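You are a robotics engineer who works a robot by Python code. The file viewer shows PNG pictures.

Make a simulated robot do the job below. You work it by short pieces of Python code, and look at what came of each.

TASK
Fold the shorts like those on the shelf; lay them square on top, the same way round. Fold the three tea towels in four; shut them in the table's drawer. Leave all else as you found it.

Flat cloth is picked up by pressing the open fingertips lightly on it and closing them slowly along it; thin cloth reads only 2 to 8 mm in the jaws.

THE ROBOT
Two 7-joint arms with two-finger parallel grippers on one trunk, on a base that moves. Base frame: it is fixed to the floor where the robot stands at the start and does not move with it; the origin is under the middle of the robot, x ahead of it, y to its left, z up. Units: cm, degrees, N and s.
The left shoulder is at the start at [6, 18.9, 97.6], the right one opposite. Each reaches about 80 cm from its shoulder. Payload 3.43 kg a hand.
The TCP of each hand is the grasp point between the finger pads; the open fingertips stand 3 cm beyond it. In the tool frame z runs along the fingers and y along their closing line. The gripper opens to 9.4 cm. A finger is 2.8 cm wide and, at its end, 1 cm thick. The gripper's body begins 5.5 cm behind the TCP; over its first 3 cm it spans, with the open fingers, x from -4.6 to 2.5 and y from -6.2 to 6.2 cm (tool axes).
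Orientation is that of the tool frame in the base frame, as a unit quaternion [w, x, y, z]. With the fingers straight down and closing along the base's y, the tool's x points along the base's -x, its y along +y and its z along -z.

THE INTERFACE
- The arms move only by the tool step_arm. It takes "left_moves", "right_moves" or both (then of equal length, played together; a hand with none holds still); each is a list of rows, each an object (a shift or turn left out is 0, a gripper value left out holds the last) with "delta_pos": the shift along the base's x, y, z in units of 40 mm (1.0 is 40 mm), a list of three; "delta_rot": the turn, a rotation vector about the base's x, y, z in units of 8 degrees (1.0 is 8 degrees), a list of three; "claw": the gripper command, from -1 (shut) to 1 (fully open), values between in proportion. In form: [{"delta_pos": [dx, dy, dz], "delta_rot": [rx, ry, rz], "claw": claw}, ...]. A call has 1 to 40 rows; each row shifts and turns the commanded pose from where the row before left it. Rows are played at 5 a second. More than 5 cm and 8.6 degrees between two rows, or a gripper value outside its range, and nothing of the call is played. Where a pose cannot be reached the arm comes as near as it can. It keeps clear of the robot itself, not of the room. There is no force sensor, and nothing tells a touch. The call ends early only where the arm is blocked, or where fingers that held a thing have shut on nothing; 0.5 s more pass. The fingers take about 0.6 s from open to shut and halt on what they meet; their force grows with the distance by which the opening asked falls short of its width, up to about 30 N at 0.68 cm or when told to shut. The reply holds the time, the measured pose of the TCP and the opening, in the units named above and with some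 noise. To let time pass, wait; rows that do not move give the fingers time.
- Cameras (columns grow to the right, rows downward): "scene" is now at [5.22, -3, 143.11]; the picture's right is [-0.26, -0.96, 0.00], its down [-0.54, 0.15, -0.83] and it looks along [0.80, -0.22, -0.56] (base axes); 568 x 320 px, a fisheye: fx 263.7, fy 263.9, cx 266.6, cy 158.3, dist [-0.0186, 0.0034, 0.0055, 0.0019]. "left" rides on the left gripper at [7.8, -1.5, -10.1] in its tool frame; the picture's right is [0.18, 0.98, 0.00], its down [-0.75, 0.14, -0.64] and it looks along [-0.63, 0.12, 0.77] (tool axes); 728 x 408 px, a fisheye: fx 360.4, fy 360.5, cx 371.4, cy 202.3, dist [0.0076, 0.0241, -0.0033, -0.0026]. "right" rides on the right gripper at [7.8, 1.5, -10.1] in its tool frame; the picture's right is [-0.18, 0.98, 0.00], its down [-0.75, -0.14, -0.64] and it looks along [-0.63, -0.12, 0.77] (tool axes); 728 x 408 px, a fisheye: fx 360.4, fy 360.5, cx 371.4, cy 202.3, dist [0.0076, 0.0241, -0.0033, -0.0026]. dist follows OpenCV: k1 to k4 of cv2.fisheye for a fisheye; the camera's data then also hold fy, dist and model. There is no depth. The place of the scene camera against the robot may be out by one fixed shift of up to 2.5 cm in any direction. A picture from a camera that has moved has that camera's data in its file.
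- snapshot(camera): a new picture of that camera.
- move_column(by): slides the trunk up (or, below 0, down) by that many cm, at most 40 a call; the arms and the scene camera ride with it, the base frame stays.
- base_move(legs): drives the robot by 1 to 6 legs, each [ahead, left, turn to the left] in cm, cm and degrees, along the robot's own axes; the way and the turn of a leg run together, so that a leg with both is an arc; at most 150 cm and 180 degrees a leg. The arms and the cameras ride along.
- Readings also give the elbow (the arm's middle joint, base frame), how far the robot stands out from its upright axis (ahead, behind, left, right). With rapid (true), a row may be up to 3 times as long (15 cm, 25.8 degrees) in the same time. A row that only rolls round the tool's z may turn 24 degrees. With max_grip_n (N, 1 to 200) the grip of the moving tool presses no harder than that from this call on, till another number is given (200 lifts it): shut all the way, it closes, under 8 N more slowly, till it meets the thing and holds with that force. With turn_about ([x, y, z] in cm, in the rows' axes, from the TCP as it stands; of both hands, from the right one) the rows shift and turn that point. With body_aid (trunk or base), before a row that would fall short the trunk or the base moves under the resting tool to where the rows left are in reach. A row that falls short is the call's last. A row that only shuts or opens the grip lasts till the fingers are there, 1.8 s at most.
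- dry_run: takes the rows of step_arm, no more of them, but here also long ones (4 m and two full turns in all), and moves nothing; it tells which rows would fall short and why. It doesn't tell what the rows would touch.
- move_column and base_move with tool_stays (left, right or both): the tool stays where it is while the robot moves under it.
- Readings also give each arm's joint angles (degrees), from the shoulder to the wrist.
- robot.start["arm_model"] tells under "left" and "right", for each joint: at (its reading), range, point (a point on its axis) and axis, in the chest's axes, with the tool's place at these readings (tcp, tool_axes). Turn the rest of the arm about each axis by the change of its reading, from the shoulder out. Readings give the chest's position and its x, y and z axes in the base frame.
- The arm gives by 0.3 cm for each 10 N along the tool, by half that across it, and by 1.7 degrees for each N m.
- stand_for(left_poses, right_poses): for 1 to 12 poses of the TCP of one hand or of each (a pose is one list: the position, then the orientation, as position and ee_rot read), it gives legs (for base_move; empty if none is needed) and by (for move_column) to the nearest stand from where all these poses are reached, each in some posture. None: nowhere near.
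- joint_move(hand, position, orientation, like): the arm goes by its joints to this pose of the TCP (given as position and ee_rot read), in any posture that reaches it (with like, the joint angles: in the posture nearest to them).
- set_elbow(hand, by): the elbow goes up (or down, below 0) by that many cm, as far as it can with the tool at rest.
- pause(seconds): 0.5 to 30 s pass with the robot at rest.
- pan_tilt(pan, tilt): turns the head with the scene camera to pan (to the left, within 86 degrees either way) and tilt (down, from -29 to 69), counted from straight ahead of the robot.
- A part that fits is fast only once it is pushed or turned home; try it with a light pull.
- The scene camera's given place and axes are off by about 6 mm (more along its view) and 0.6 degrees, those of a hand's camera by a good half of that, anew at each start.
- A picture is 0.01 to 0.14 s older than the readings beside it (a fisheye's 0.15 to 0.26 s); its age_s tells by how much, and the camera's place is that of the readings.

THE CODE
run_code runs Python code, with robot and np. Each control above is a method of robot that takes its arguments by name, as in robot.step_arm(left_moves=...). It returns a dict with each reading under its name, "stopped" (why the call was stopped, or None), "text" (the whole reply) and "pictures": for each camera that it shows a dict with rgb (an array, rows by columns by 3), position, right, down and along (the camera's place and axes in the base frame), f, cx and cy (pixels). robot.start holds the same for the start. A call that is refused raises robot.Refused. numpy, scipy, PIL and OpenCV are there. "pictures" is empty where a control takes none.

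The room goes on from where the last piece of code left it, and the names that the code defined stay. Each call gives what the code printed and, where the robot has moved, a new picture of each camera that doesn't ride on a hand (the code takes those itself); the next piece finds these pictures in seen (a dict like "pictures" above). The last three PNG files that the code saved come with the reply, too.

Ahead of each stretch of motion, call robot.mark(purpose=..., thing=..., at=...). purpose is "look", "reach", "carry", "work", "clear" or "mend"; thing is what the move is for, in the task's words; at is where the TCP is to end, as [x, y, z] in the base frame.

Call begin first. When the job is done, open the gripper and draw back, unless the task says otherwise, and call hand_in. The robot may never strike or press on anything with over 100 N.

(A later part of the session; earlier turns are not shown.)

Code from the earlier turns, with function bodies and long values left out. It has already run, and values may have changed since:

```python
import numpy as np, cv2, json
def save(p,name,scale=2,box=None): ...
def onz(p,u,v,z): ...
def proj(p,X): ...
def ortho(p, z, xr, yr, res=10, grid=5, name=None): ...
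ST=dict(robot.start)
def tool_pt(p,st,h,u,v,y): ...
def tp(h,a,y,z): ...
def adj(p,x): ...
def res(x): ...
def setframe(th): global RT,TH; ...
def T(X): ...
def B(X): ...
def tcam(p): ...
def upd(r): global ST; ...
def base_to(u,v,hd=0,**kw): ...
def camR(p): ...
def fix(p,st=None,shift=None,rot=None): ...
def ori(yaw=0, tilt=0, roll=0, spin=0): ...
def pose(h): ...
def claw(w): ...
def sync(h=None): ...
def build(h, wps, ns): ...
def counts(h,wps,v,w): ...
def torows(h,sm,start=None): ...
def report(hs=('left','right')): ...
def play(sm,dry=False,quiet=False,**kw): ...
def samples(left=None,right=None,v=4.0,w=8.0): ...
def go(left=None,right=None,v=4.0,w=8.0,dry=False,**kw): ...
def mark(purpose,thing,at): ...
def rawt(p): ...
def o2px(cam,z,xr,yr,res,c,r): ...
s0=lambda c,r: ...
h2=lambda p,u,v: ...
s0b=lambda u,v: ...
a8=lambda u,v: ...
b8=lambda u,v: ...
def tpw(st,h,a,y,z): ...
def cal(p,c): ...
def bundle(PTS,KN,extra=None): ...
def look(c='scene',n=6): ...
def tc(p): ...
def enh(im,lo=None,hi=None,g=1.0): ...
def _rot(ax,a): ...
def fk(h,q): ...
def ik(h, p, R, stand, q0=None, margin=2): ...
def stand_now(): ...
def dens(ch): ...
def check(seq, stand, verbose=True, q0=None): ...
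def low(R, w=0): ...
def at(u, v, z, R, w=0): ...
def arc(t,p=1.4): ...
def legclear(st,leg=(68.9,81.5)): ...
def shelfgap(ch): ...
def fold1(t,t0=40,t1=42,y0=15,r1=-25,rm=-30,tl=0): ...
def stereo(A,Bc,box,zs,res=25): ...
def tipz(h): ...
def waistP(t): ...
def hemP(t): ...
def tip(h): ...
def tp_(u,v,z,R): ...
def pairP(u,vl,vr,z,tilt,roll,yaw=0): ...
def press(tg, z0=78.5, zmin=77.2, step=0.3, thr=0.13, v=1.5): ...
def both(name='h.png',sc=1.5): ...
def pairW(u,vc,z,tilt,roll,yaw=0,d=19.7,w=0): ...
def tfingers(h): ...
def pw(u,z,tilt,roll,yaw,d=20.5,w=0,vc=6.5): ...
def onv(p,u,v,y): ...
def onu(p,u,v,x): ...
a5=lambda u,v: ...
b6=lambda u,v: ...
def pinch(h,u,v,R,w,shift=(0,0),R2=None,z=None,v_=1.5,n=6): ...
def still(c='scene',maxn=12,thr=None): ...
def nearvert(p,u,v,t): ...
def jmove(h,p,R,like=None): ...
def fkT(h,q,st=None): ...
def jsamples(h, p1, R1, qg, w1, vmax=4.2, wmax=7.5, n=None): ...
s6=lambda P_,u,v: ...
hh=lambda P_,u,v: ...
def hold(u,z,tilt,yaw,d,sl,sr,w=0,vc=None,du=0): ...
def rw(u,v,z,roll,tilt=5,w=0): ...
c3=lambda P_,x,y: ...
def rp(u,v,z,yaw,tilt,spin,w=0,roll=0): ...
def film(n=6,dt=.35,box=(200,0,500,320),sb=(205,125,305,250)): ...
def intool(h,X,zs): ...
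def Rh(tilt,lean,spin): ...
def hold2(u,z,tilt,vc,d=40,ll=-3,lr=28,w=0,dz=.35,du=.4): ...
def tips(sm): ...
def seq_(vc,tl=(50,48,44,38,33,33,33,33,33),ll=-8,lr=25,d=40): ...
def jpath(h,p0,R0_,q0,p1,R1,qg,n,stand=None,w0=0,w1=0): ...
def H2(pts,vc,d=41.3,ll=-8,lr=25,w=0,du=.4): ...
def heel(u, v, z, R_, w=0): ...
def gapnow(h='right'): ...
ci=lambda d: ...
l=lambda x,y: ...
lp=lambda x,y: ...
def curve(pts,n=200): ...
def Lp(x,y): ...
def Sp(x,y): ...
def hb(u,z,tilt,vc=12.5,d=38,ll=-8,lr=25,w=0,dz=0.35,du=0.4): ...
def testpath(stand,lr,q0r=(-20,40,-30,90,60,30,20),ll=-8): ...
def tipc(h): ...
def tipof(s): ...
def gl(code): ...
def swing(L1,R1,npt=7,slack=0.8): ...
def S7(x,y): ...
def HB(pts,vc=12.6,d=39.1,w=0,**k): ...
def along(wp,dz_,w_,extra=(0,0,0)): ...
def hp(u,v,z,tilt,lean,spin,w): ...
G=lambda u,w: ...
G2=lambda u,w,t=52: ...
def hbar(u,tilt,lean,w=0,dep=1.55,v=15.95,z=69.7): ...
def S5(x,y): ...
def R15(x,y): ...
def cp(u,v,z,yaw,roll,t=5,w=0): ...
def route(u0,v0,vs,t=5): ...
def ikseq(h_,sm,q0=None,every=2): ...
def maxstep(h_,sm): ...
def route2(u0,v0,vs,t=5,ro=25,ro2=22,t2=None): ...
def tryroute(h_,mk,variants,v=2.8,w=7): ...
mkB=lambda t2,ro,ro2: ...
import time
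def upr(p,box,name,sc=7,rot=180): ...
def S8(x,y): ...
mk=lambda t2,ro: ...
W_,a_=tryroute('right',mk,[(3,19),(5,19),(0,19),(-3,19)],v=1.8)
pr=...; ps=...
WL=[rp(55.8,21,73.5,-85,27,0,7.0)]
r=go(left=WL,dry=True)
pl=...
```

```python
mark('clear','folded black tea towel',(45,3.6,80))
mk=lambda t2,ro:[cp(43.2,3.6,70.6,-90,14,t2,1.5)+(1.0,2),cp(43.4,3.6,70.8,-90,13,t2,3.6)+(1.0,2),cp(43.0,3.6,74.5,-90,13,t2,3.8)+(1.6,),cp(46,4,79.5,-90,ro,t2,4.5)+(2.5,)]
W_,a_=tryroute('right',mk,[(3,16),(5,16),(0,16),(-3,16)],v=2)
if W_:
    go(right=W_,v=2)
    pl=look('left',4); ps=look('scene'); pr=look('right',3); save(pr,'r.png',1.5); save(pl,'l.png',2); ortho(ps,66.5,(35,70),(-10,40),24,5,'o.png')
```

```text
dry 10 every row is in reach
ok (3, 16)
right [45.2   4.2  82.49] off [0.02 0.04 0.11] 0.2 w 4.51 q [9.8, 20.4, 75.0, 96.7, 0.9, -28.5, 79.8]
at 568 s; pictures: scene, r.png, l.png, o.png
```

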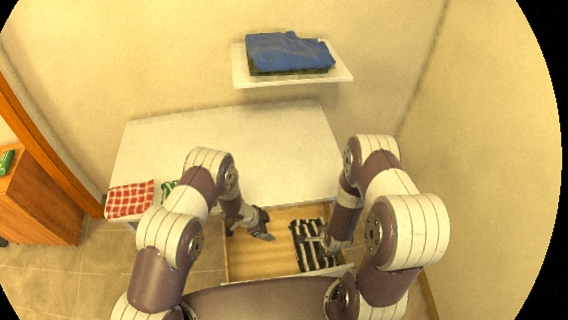

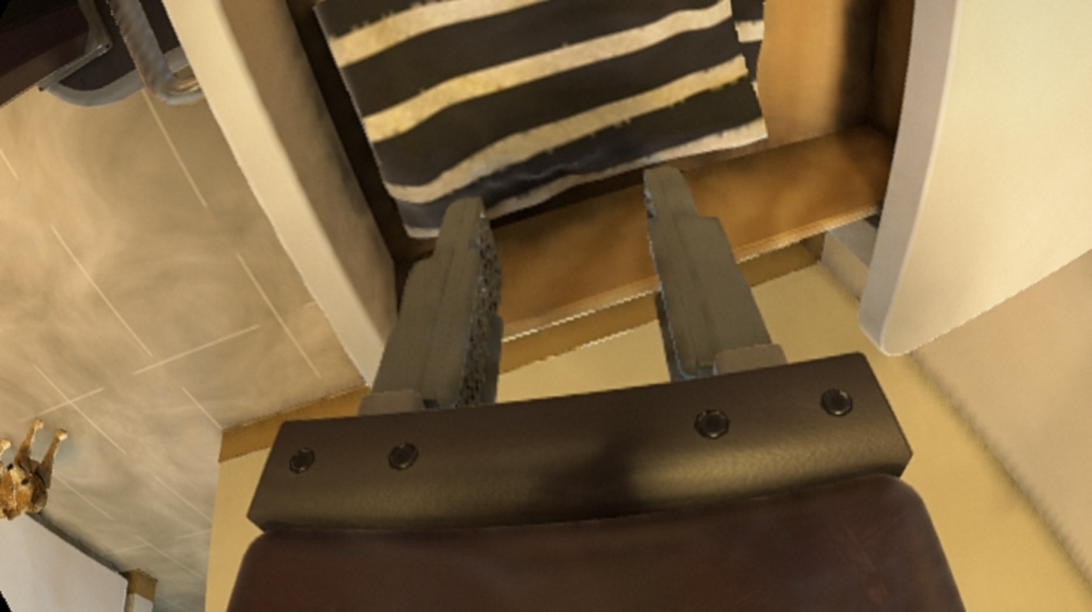

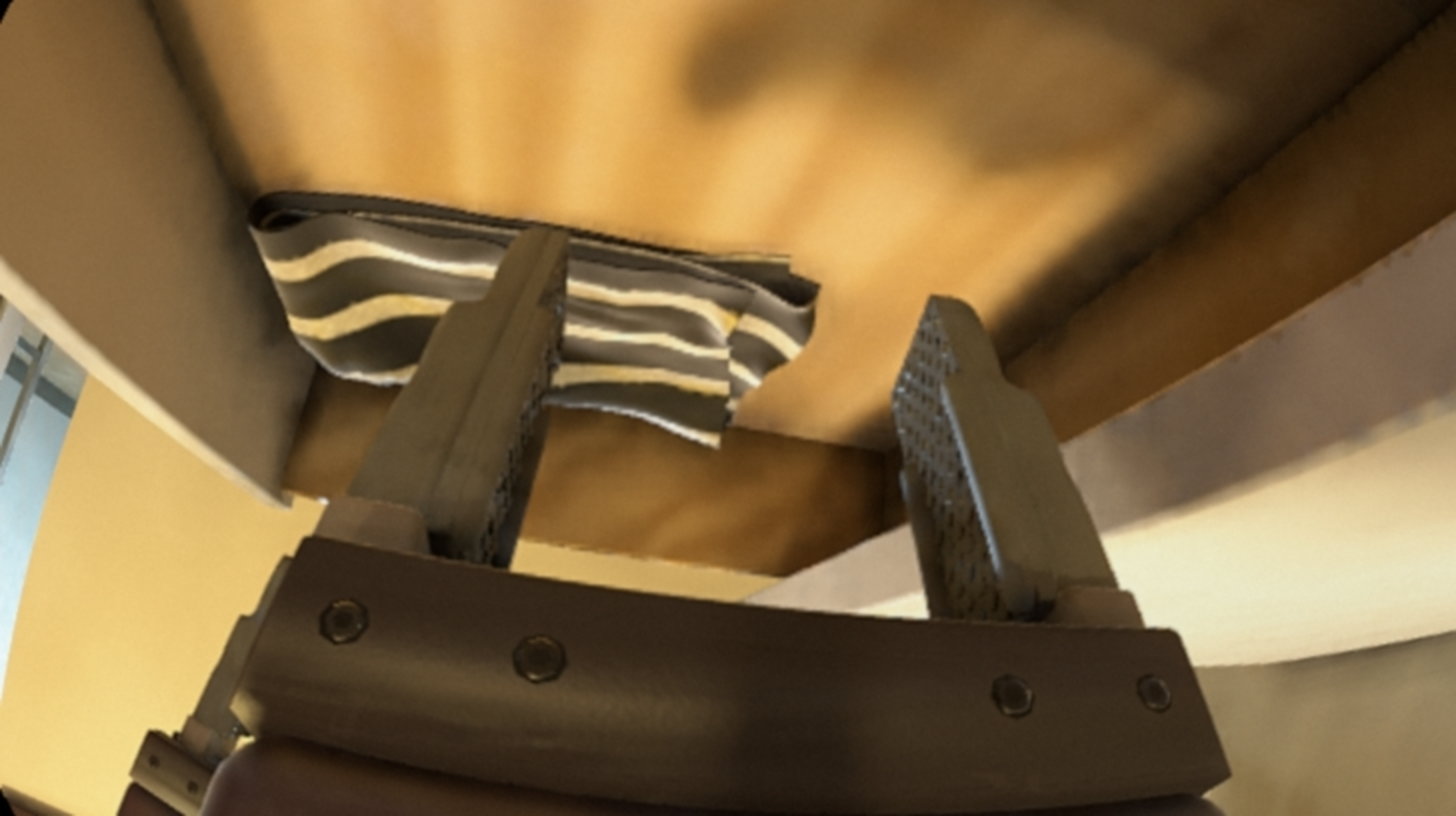

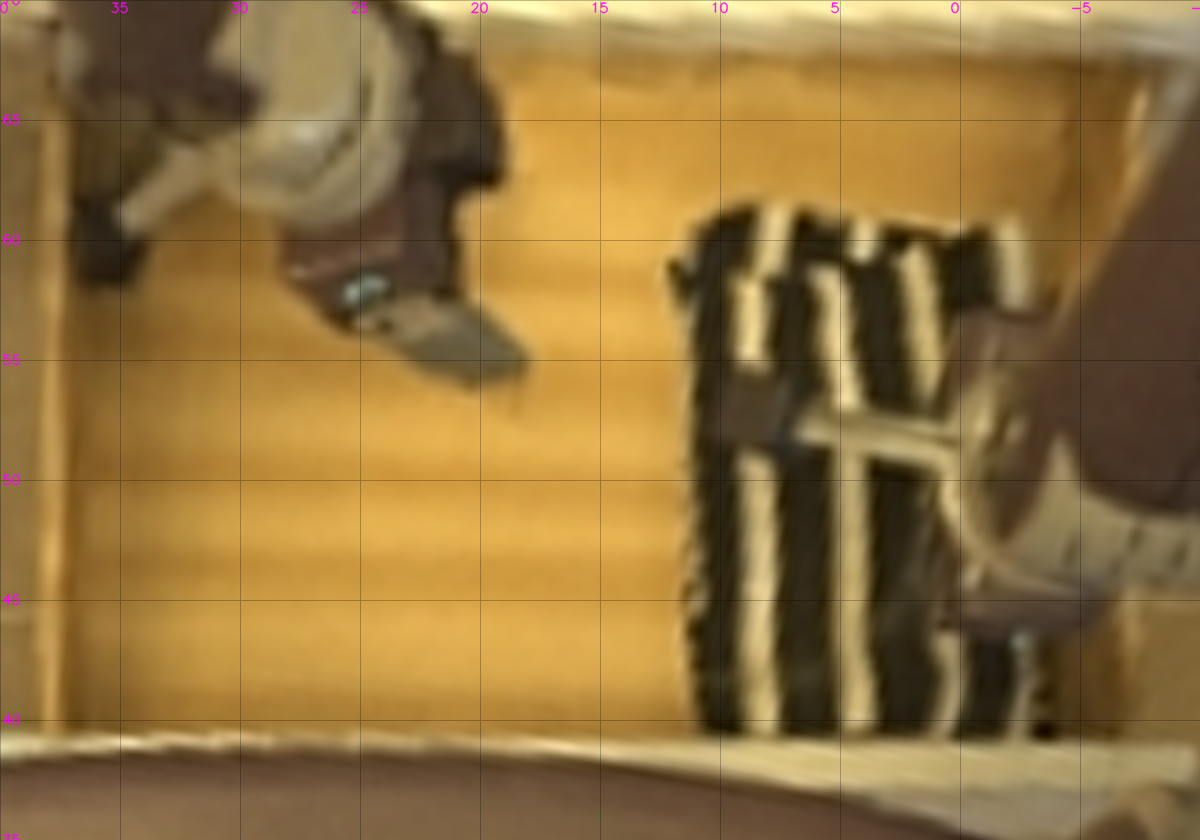

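```python
Rs=ori(0,5,4)
preL=(at(72.3,39.6,86,Rs,6.8),Rs,6.8)
w1=rp(56.5,23,82.5,-80,20,0,6.8)
s1=samples(left=[w1],v=3.4)['left']
q1=ikseq('left',s1)[-1][0]; print(q1)
NN=14
s2=jpath('left',w1[0],w1[1],np.array(q1,float),preL[0],preL[1],np.array([-7,70,0,72,-5,33,11.]),NN,w0=6.8,w1=6.8)
s2=[(s_[0]+np.array([0,0,3.0])*np.sin(np.pi*(i+1)/NN),s_[1],s_[2]) for i,s_ in enumerate(s2)]
print([np.round(tipof(s_),0).astype(int).tolist() for s_ in s2])
smL=list(s1)+list(s2); print(maxstep('left',smL))
sR=samples(right=[cp(47,-13,82,-90,20,0,4.5)],v=2.2)['right']; sR=list(sR)+[sR[-1]]*(len(smL)-len(sR))
r=play({'left':smL,'right':sR},dry=True)
```

```text
[-24, 59, 8, 104, -82, -17, 28]
left [-24.  59.   8. 104. -82. -17.  28.] [-9. 66.  0. 75. -9. 34. 16.] 0.0
[[59, 24, 83], [62, 26, 84], [65, 27, 85], [67, 29, 86], [68, 31, 86], [70, 32, 87], [71, 34, 87], [71, 35, 87], [72, 37, 87], [72, 38, 87], [72, 39, 87], [72, 39, 87], [72, 40, 87], [72, 40, 86]]
(np.float64(3.1), np.float64(6.9))
dry 17 every row is in reach
at 568 s; pictures: scene
```

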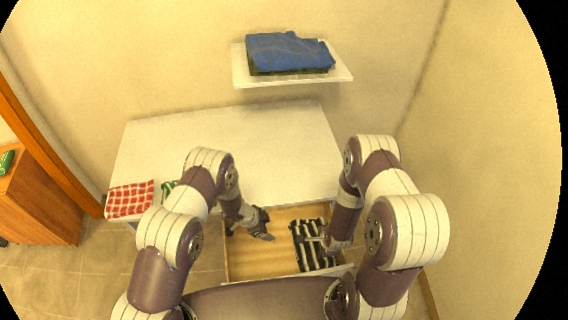

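```python
mark('reach','folded green tea towel',(72.3,39.6,78))
play({'left':smL,'right':sR})
pl=look('left'); ps=look('scene'); save(pl,'l.png',2); ortho(pl,79.5,(58,88),(28,68),26,5,'o.png')
```

```text
left [72.01 39.24 89.44] off [-0.02 -0.15  0.03] 0.3 w 6.79 q [-9.6, 73.0, -14.3, 84.2, -8.7, 32.7, 16.6]
right [ 45.97 -13.02  84.83] off [-0.01 -0.02  0.01] 0.2 w 4.51 q [50.2, 32.0, 51.5, 96.7, -49.5, -20.2, 89.3]
at 573 s; pictures: scene, l.png, o.png
```

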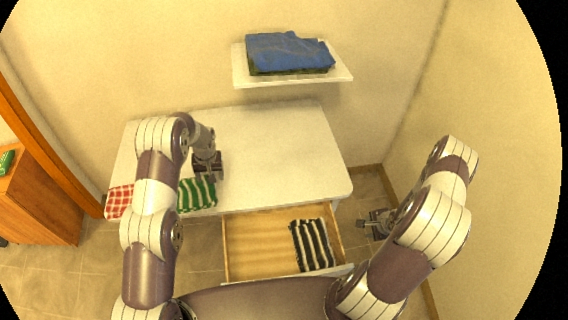

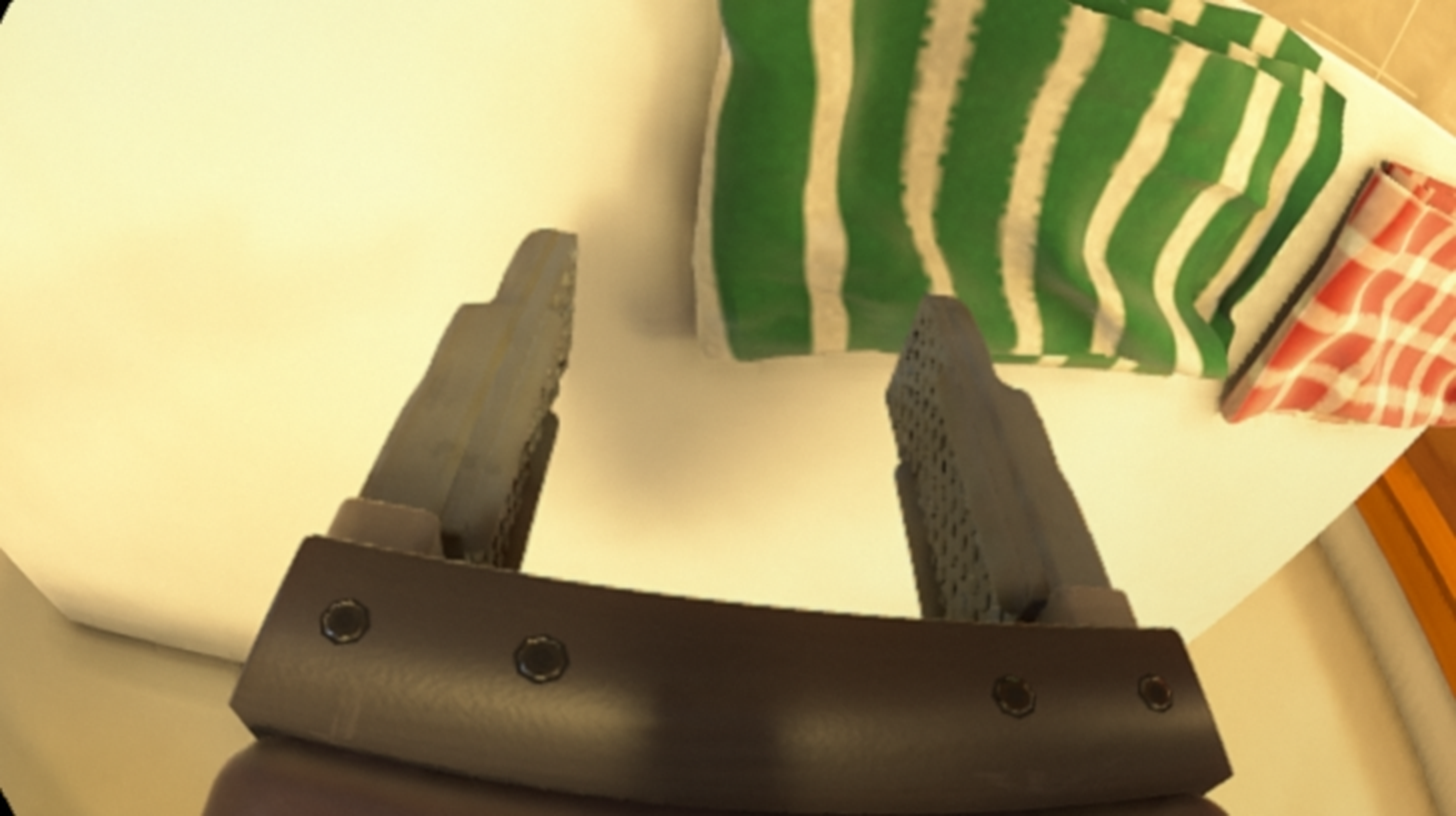

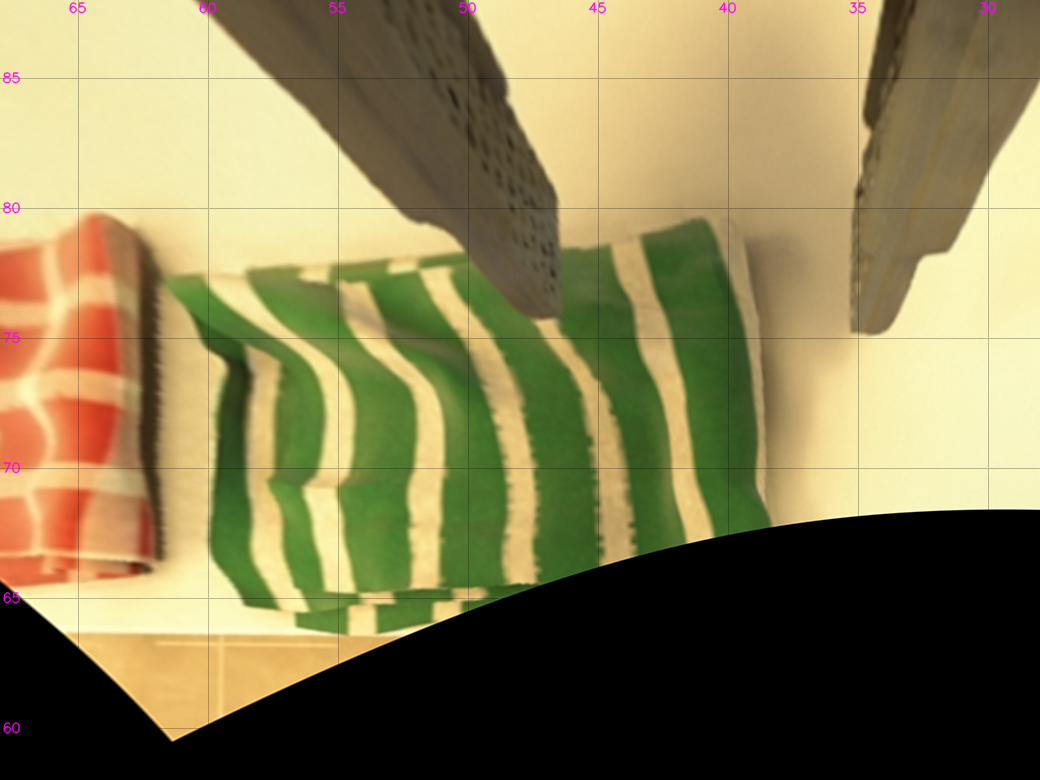

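```python
def mkL(u0,v0,vs,y0,t2,ro):
    return [cp(u0,v0+1,90,y0,8,5),cp(u0+0.5,v0-1,100.5,y0-12,13,5),cp(u0+2.5,(v0+vs)/2,102,-45,min(ro,20),(5+t2)/2),cp(76.5,vs+2,101.5,-82,ro,t2),cp(77,vs,100,-90,ro,t2),
            cp(71.5,vs,95,-90,ro,t2),cp(65,vs,89,-90,ro,t2),cp(58,vs,82.5,-90,ro,t2),cp(50,vs,76.3,-90,min(ro,24),t2),cp(44.3,vs,71,-90,min(ro,18),t2)]
W_,a_=tryroute('left',lambda t2,ro:mkL(72.3,42.5,16.3,5,t2,ro),[(5,25),(5,15),(8,15),(5,8),(10,25),(0,25),(0,15)],v=3.5,w=8)
if W_:
    Rs=ori(5,5,4)
    zz=press({'left':(72.3,39.8,Rs,6.8)},z0=78.4,zmin=76.9,thr=0.2)
    print(zz, tip('left')); pl=look('left',3); save(pl,'l.png',2)
```

```text
dry 32 every row is in reach
ok (5, 25)
left 78.4 78.39 [ 0.02 -0.14  0.  ] | 
left 78.1 78.12 [ 0.   -0.13  0.03] | 
left 77.8 77.75 [-0.03 -0.14 -0.04] | 
left 77.5 77.56 [-0.01 -0.12  0.07] | 
left 77.2 77.55 [-0.01 -0.13  0.34] | 
{'left': 77.20000000000002} [72.29795701 39.66390353 77.96884662]
at 576 s; pictures: scene, l.png
```

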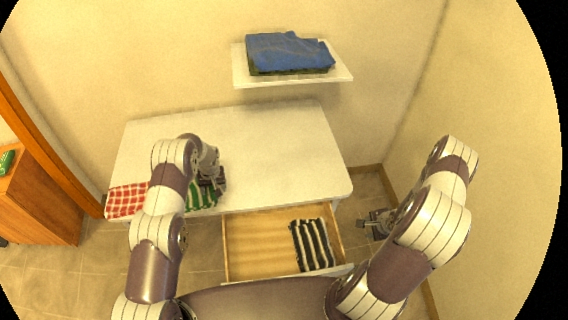

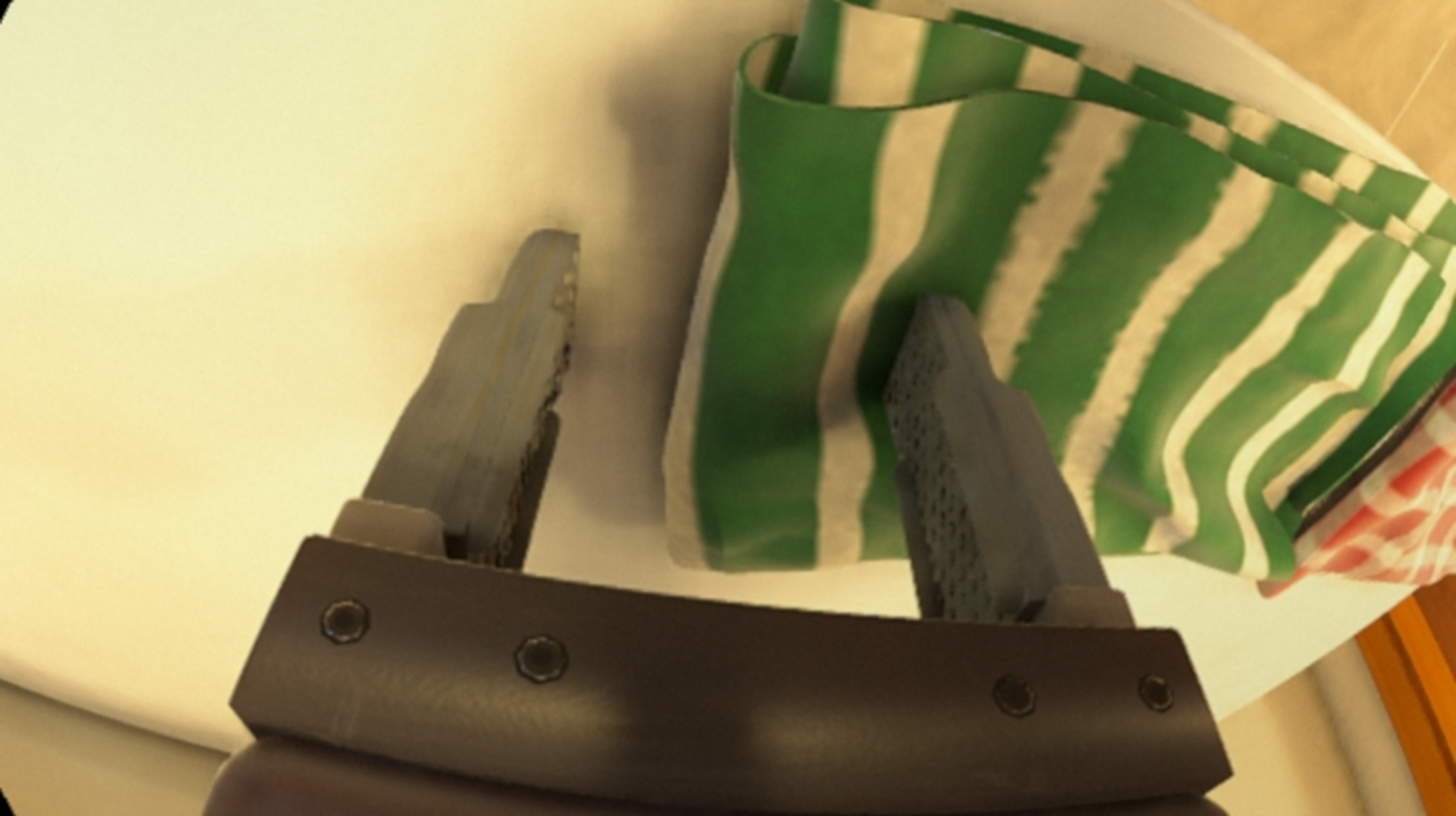

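```python
PW=pinch('left',72.3,39.8,Rs,6.8,shift=(-0.24,2.7),z=77.3)
go(left=PW[1:])
pl=look('left',2); save(pl,'a.png',1.5)
if ST['left_gripper_width']>0.2:
    mark('carry','folded green tea towel',(44.3,16.3,71))
    W_,a_=tryroute('left',lambda t2,ro:mkL(72.1,42.5,16.3,5,t2,ro),[(5,25),(5,20),(5,15),(8,15),(10,25)],v=3.0,w=7)
    if W_:
        go(left=W_[:1],v=2.4)
        if ST['left_gripper_width']>0.15:
            go(left=W_[1:4],v=3.0,w=7)
            pl=look('left',2); ps=look('scene',2); pr=look('right',1); save(pl,'l.png',1.5); save(ps,'s.png',6,(170,90,370,250))
```

```text
left [71.85 42.05 80.9 ] off [ 0.03 -0.22  0.41] 0.6 w 1.19 q [-6.7, 84.1, -10.9, 74.7, -11.1, 28.1, 21.5]
dry 40 every row is in reach
ok (5, 25)
left [71.84 43.   92.99] off [-0.04 -0.06  0.03] 0.1 w 1.15 q [-7.2, 66.8, -11.8, 85.5, -14.9, 37.1, 23.8]
left [ 75.25  18.26 104.16] off [ 0.04 -0.12 -0.05] 0.3 w 1.15 q [-31.0, 62.2, -13.3, 74.3, -19.9, 35.3, -38.0]
at 584 s; pictures: scene, a.png, l.png, s.png
```

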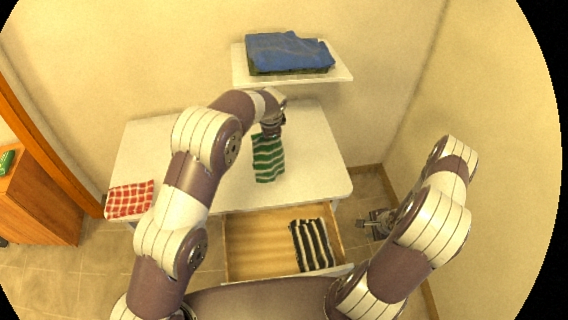

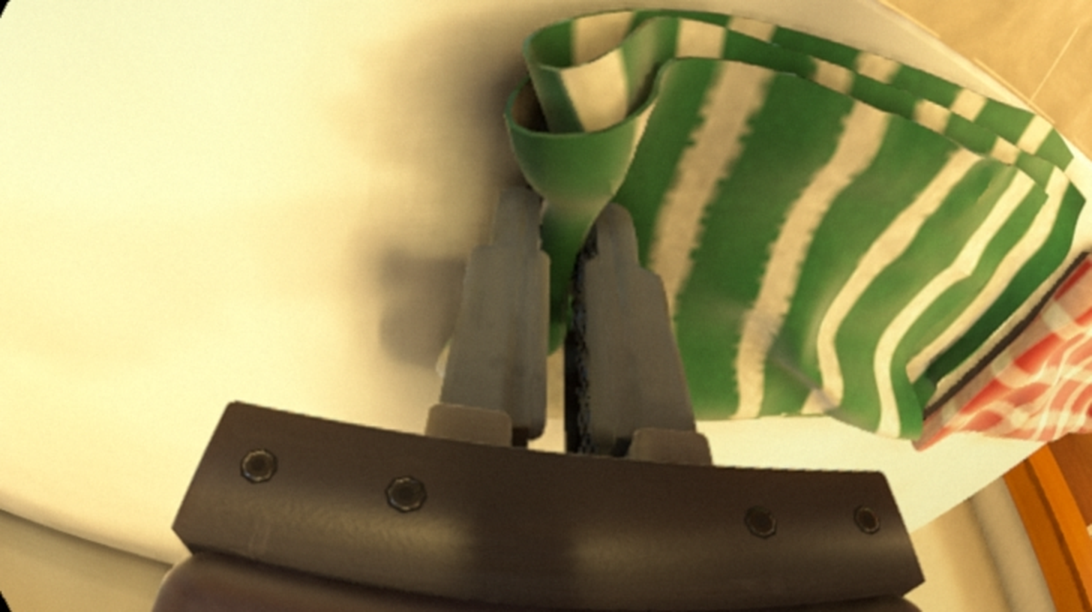

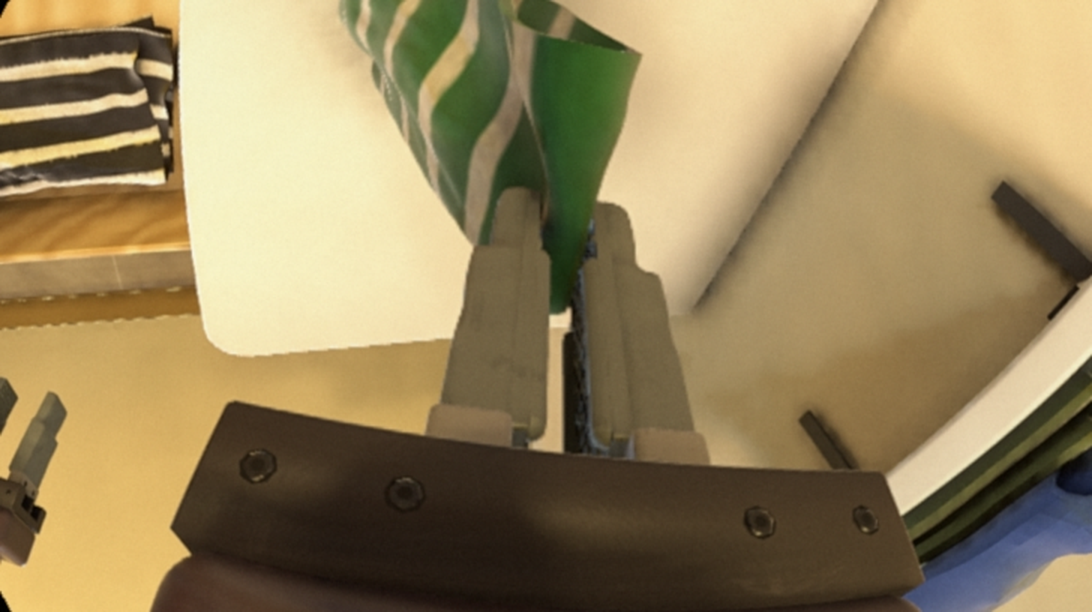

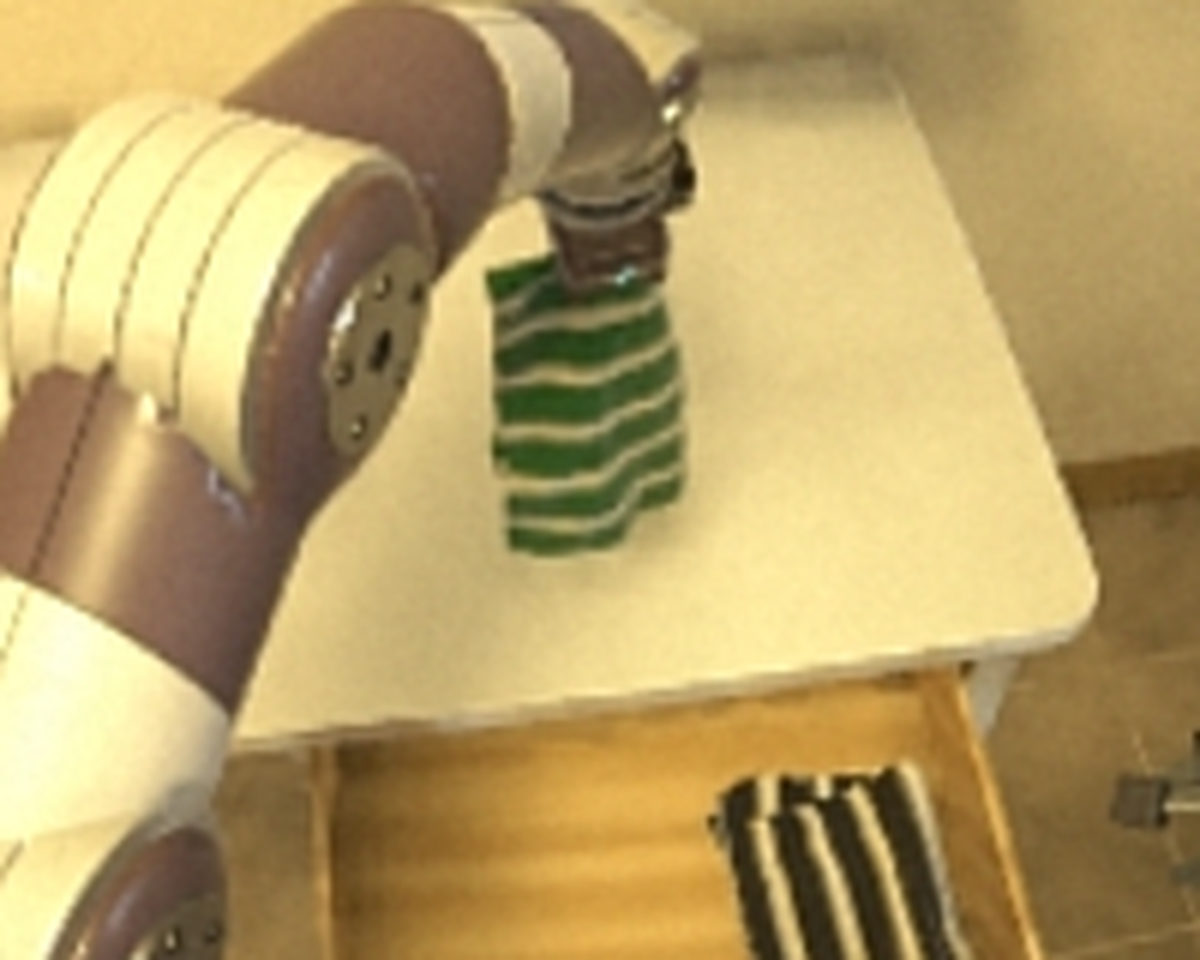

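```python
def mk(t2,ro,vs=16.3):
    return [cp(78,vs,98,-90,ro,t2),cp(70.5,vs,93.3,-90,ro,t2),cp(64,vs,87.5,-90,ro,t2),cp(57.5,vs,82,-90,ro,t2),cp(50.5,vs,76.3,-90,min(ro,24),t2),cp(45.5,vs,71.3,-90,min(ro,19),t2)]
W_,a_=tryroute('left',mk,[(5,25),(5,20),(8,20),(5,15),(10,25)],v=2.3)
if W_:
    go(left=W_[:4],v=2.3)
    pl=look('left',2); ps=look('scene'); save(pl,'l.png',1.5); ortho(ps,78.8,(45,85),(-10,40),24,5,'o.png')
```

```text
dry 21 every row is in reach
ok (5, 25)
left [56.21 16.42 84.72] off [-0.03 -0.15  0.01] 0.2 w 1.15 q [-46.5, 47.6, 37.2, 79.5, -111.1, 15.2, 64.8]
at 588 s; pictures: scene, l.png, o.png
```

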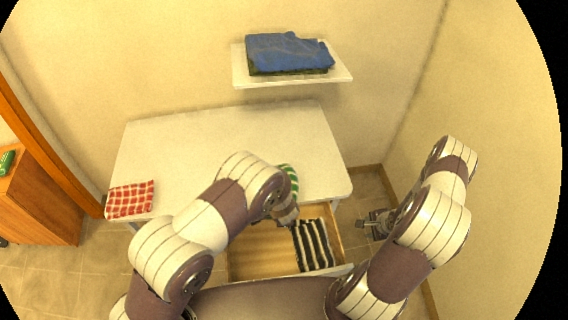

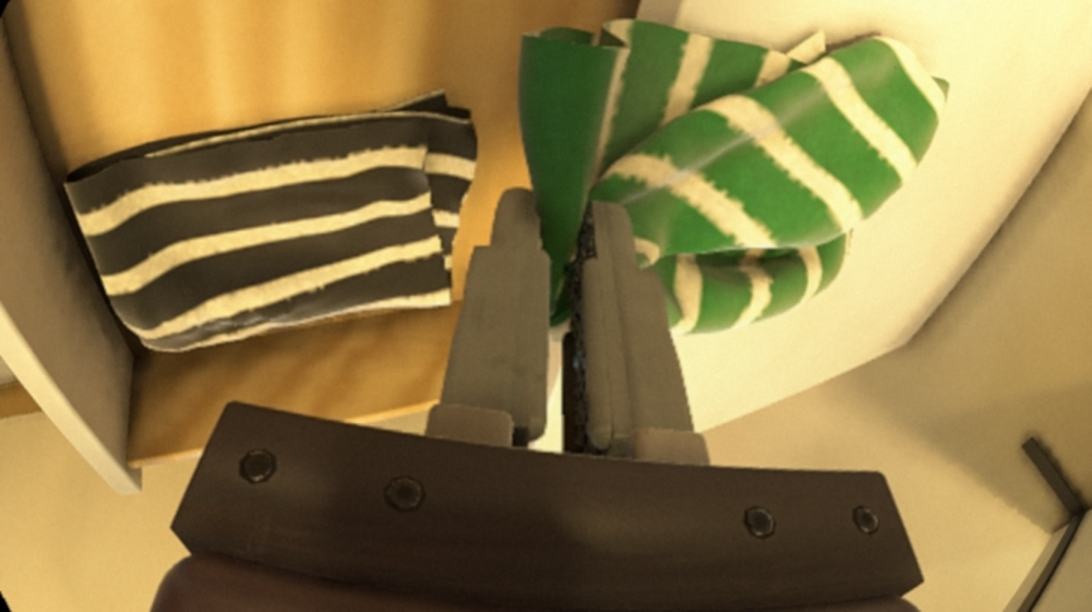

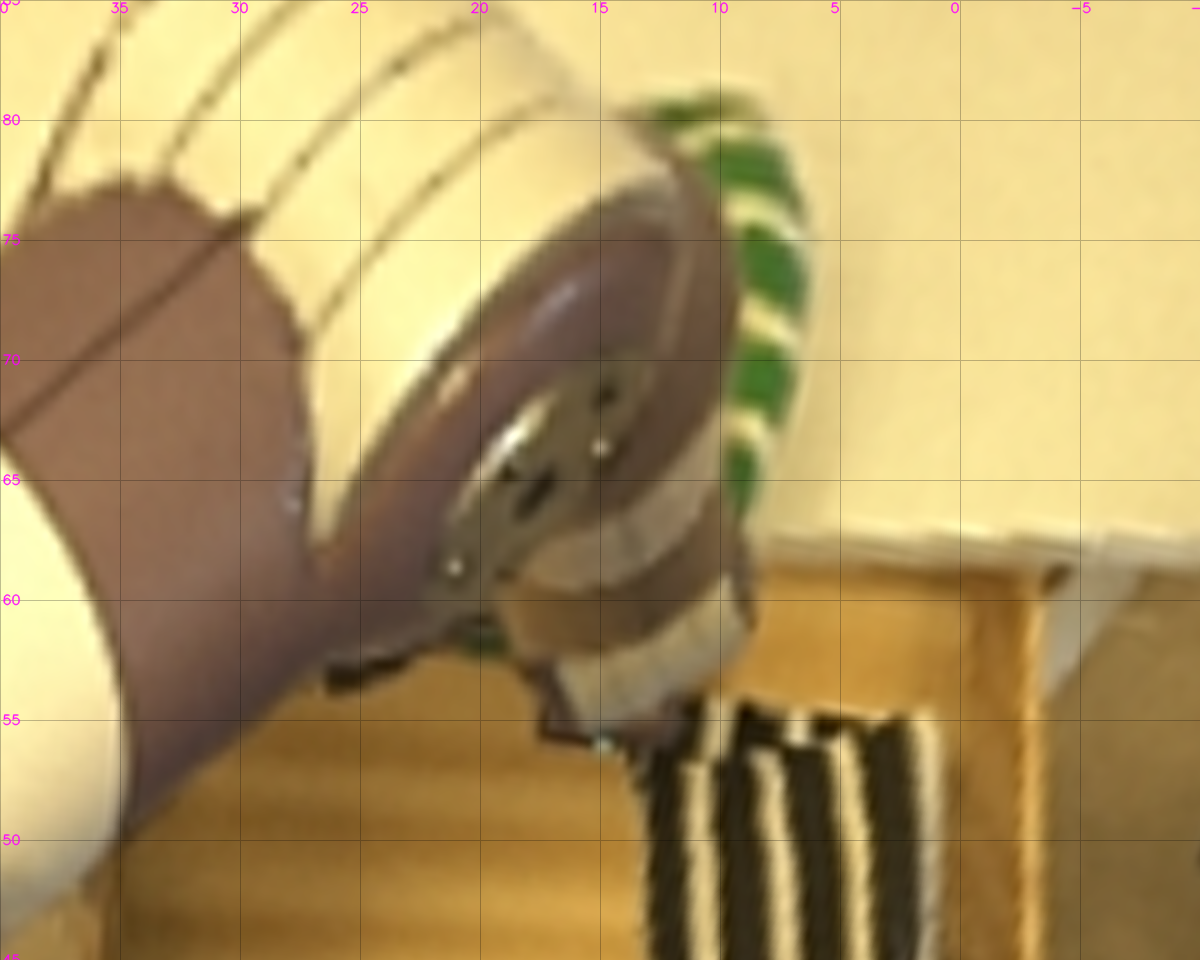

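```python
pl=look('left',8); upr(pl,(330,0,650,240),'l.png',4,0)
def L15(x,y): return (pl,x/1.5-0.17,y/1.5-0.17)
for n_,q_,z_ in [('left tab',(823,32),78),('top far-left',(885,38),78.5),('top far',(947,82),78.5),('bottom right end',(850,235),78),('bottom right',(810,300),78),('bottom right',(740,328),78),('left edge',(700,35),78.5),('left edge',(770,50),78.3)]:
    print(n_,np.round(onz(*L15(*q_),z_),1))
pr=look('right'); save(pr,'r.png',1.5)
```

```text
left tab [69.4 22.  78. ]
top far-left [73.  22.6 78.5]
top far [80.7 21.5 78.5]
bottom right end [80.7 10.3 78. ]
bottom right [80.9  4.4 78. ]
bottom right [74.6  3.3 78. ]
left edge [63.  21.1 78.5]
left edge [66.6 20.9 78.3]
at 588 s; pictures: l.png, r.png
```

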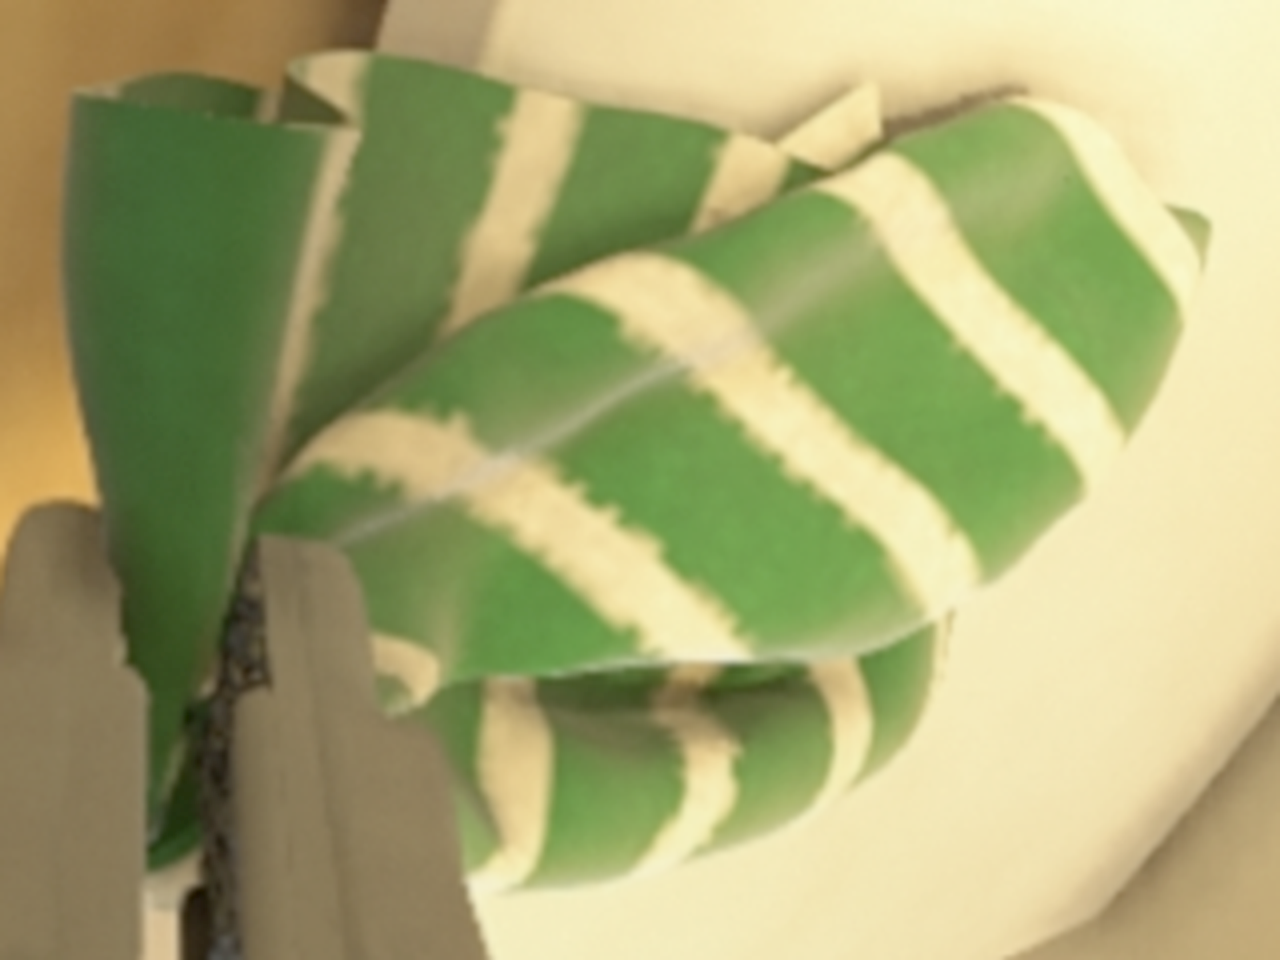

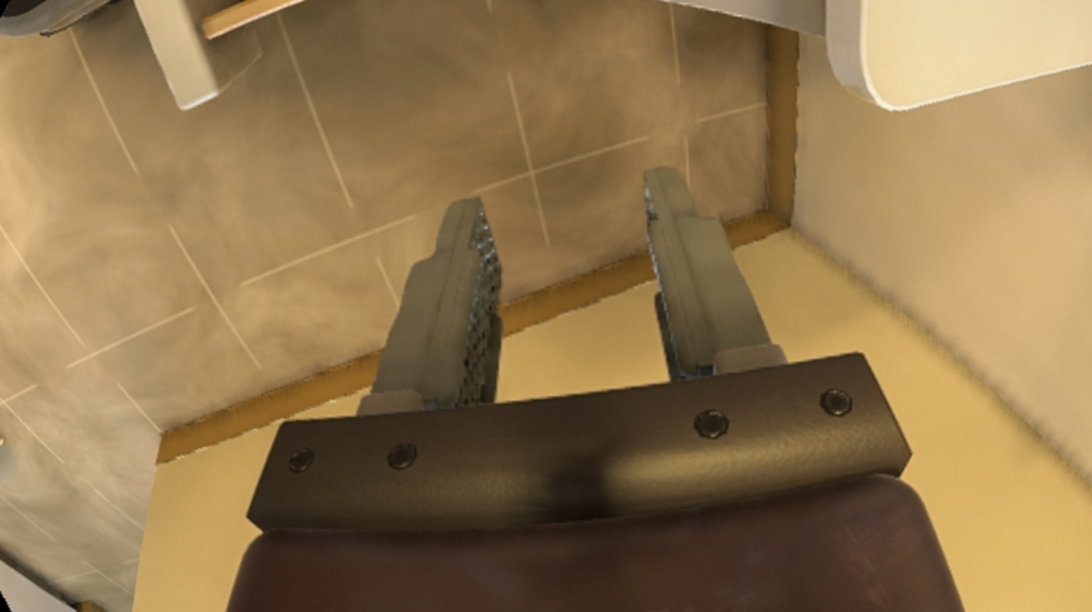

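```python
go(left=[cp(50.5,16.8,76.3,-90,24,5),cp(45.5,17.0,71.3,-90,19,5)],v=1.8)
pl=look('left',6); ps=look('scene'); save(pl,'l.png',2); ortho(ps,66.5,(35,70),(-10,40),24,5,'o.png')
```

```text
left [44.47 17.16 74.05] off [-0.06 -0.1  -0.08] 0.2 w 1.15 q [-58.4, 52.8, 57.4, 65.3, -126.3, 16.7, 93.6]
at 591 s; pictures: scene, l.png, o.png
```

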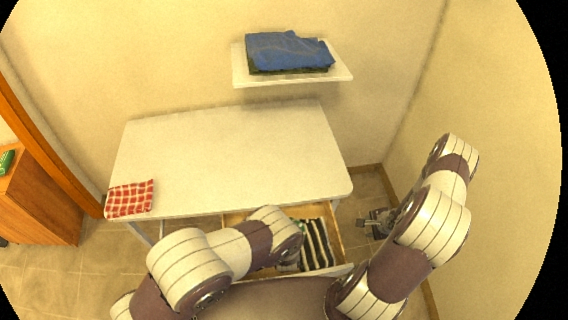

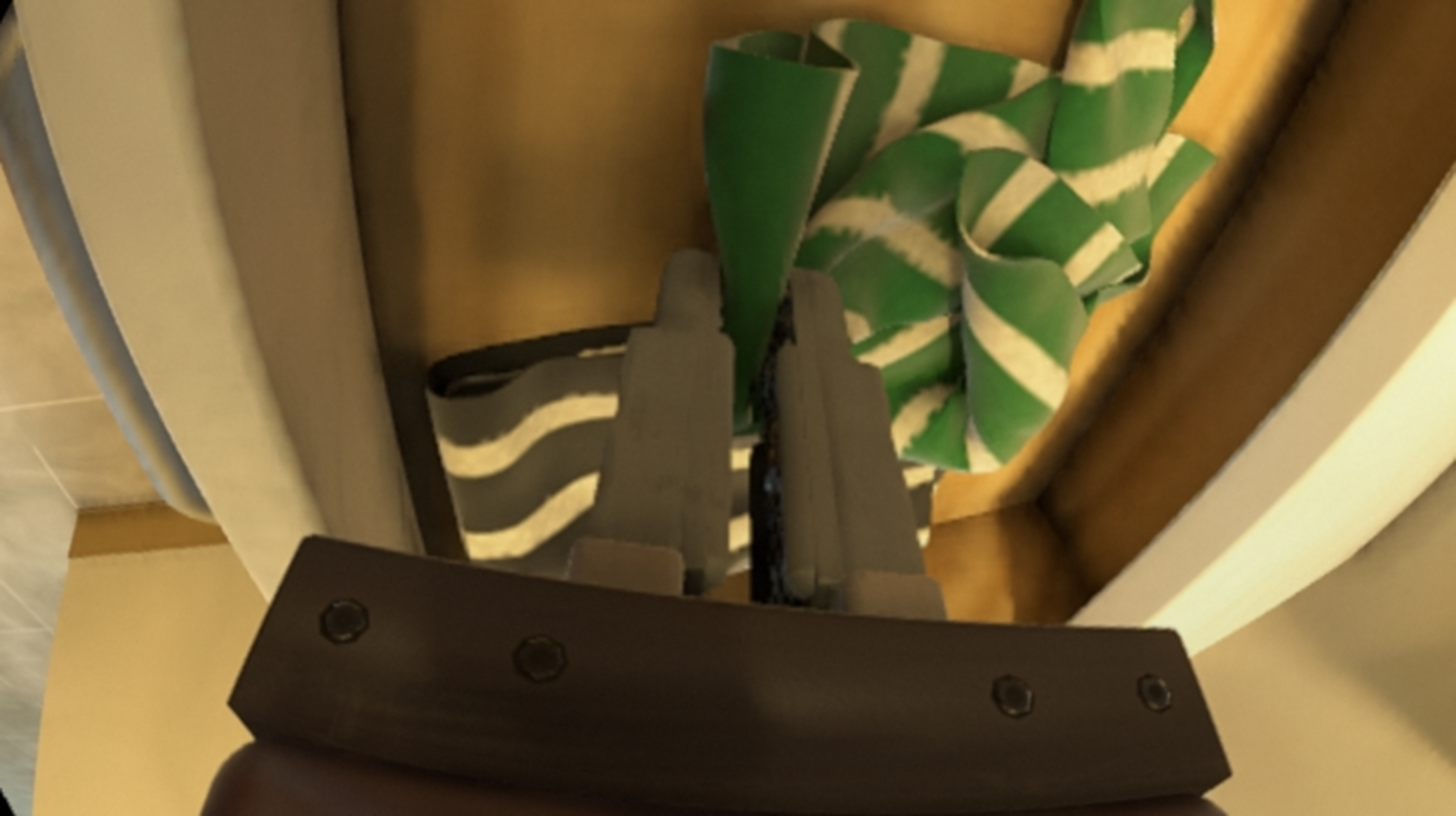

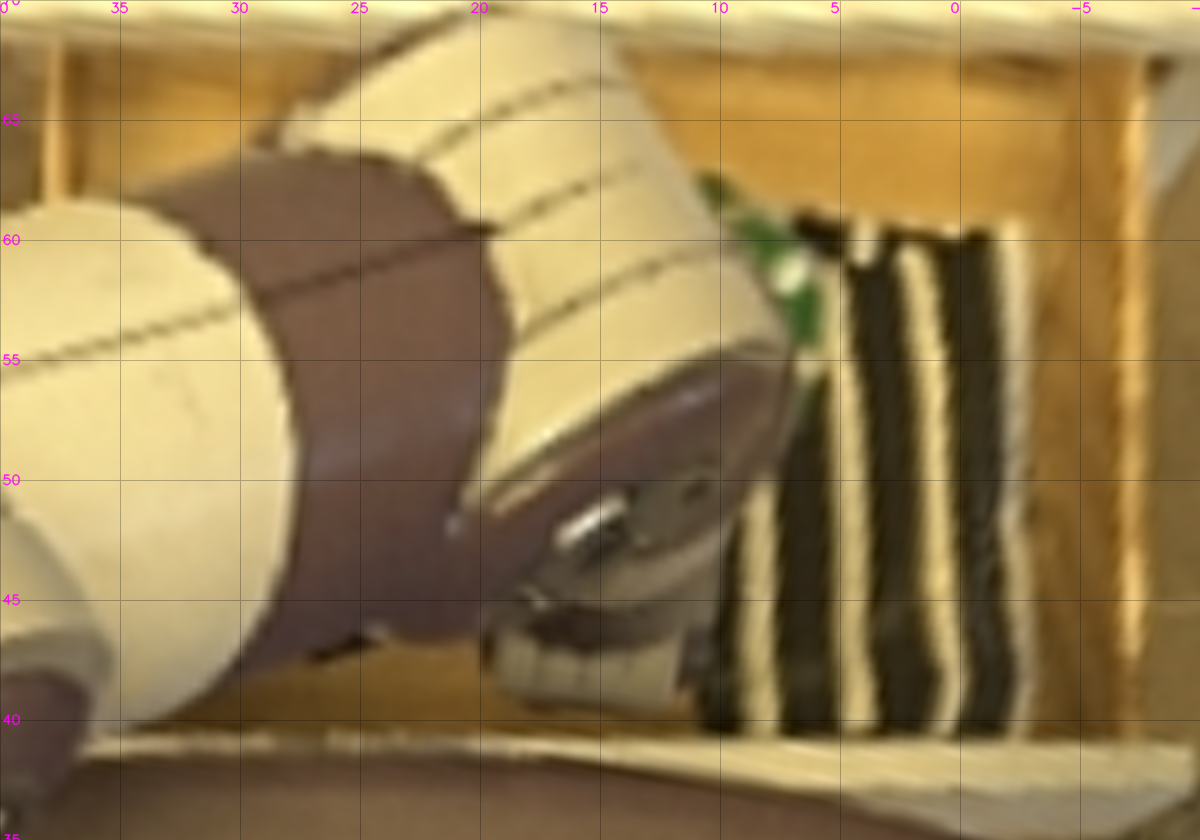

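```python
mark('mend','folded green tea towel',(76,17,101))
mk=lambda t2,ro:[cp(48,17,79,-90,20,t2),cp(54,17,87,-90,ro,t2),cp(58,17,96,-90,ro,t2),cp(63,17,102,-90,ro,t2),cp(76,17,102,-90,ro,t2)]
W_,a_=tryroute('left',mk,[(5,25),(5,20),(8,20),(5,15)],v=2.6)
if W_:
    go(left=W_,v=2.6); time.sleep(1.5)
    pl=look('left',3); ps=look('scene',4); save(pl,'l.png',2); save(ps,'s.png',6,(190,100,370,280))
```

```text
dry 21 every row is in reach
ok (5, 25)
left [ 74.76  17.17 104.67] off [ 0.03 -0.09 -0.04] 0.4 w 1.15 q [-31.1, 61.3, -13.7, 76.3, -15.0, 32.4, -48.8]
at 597 s; pictures: scene, l.png, s.png
```

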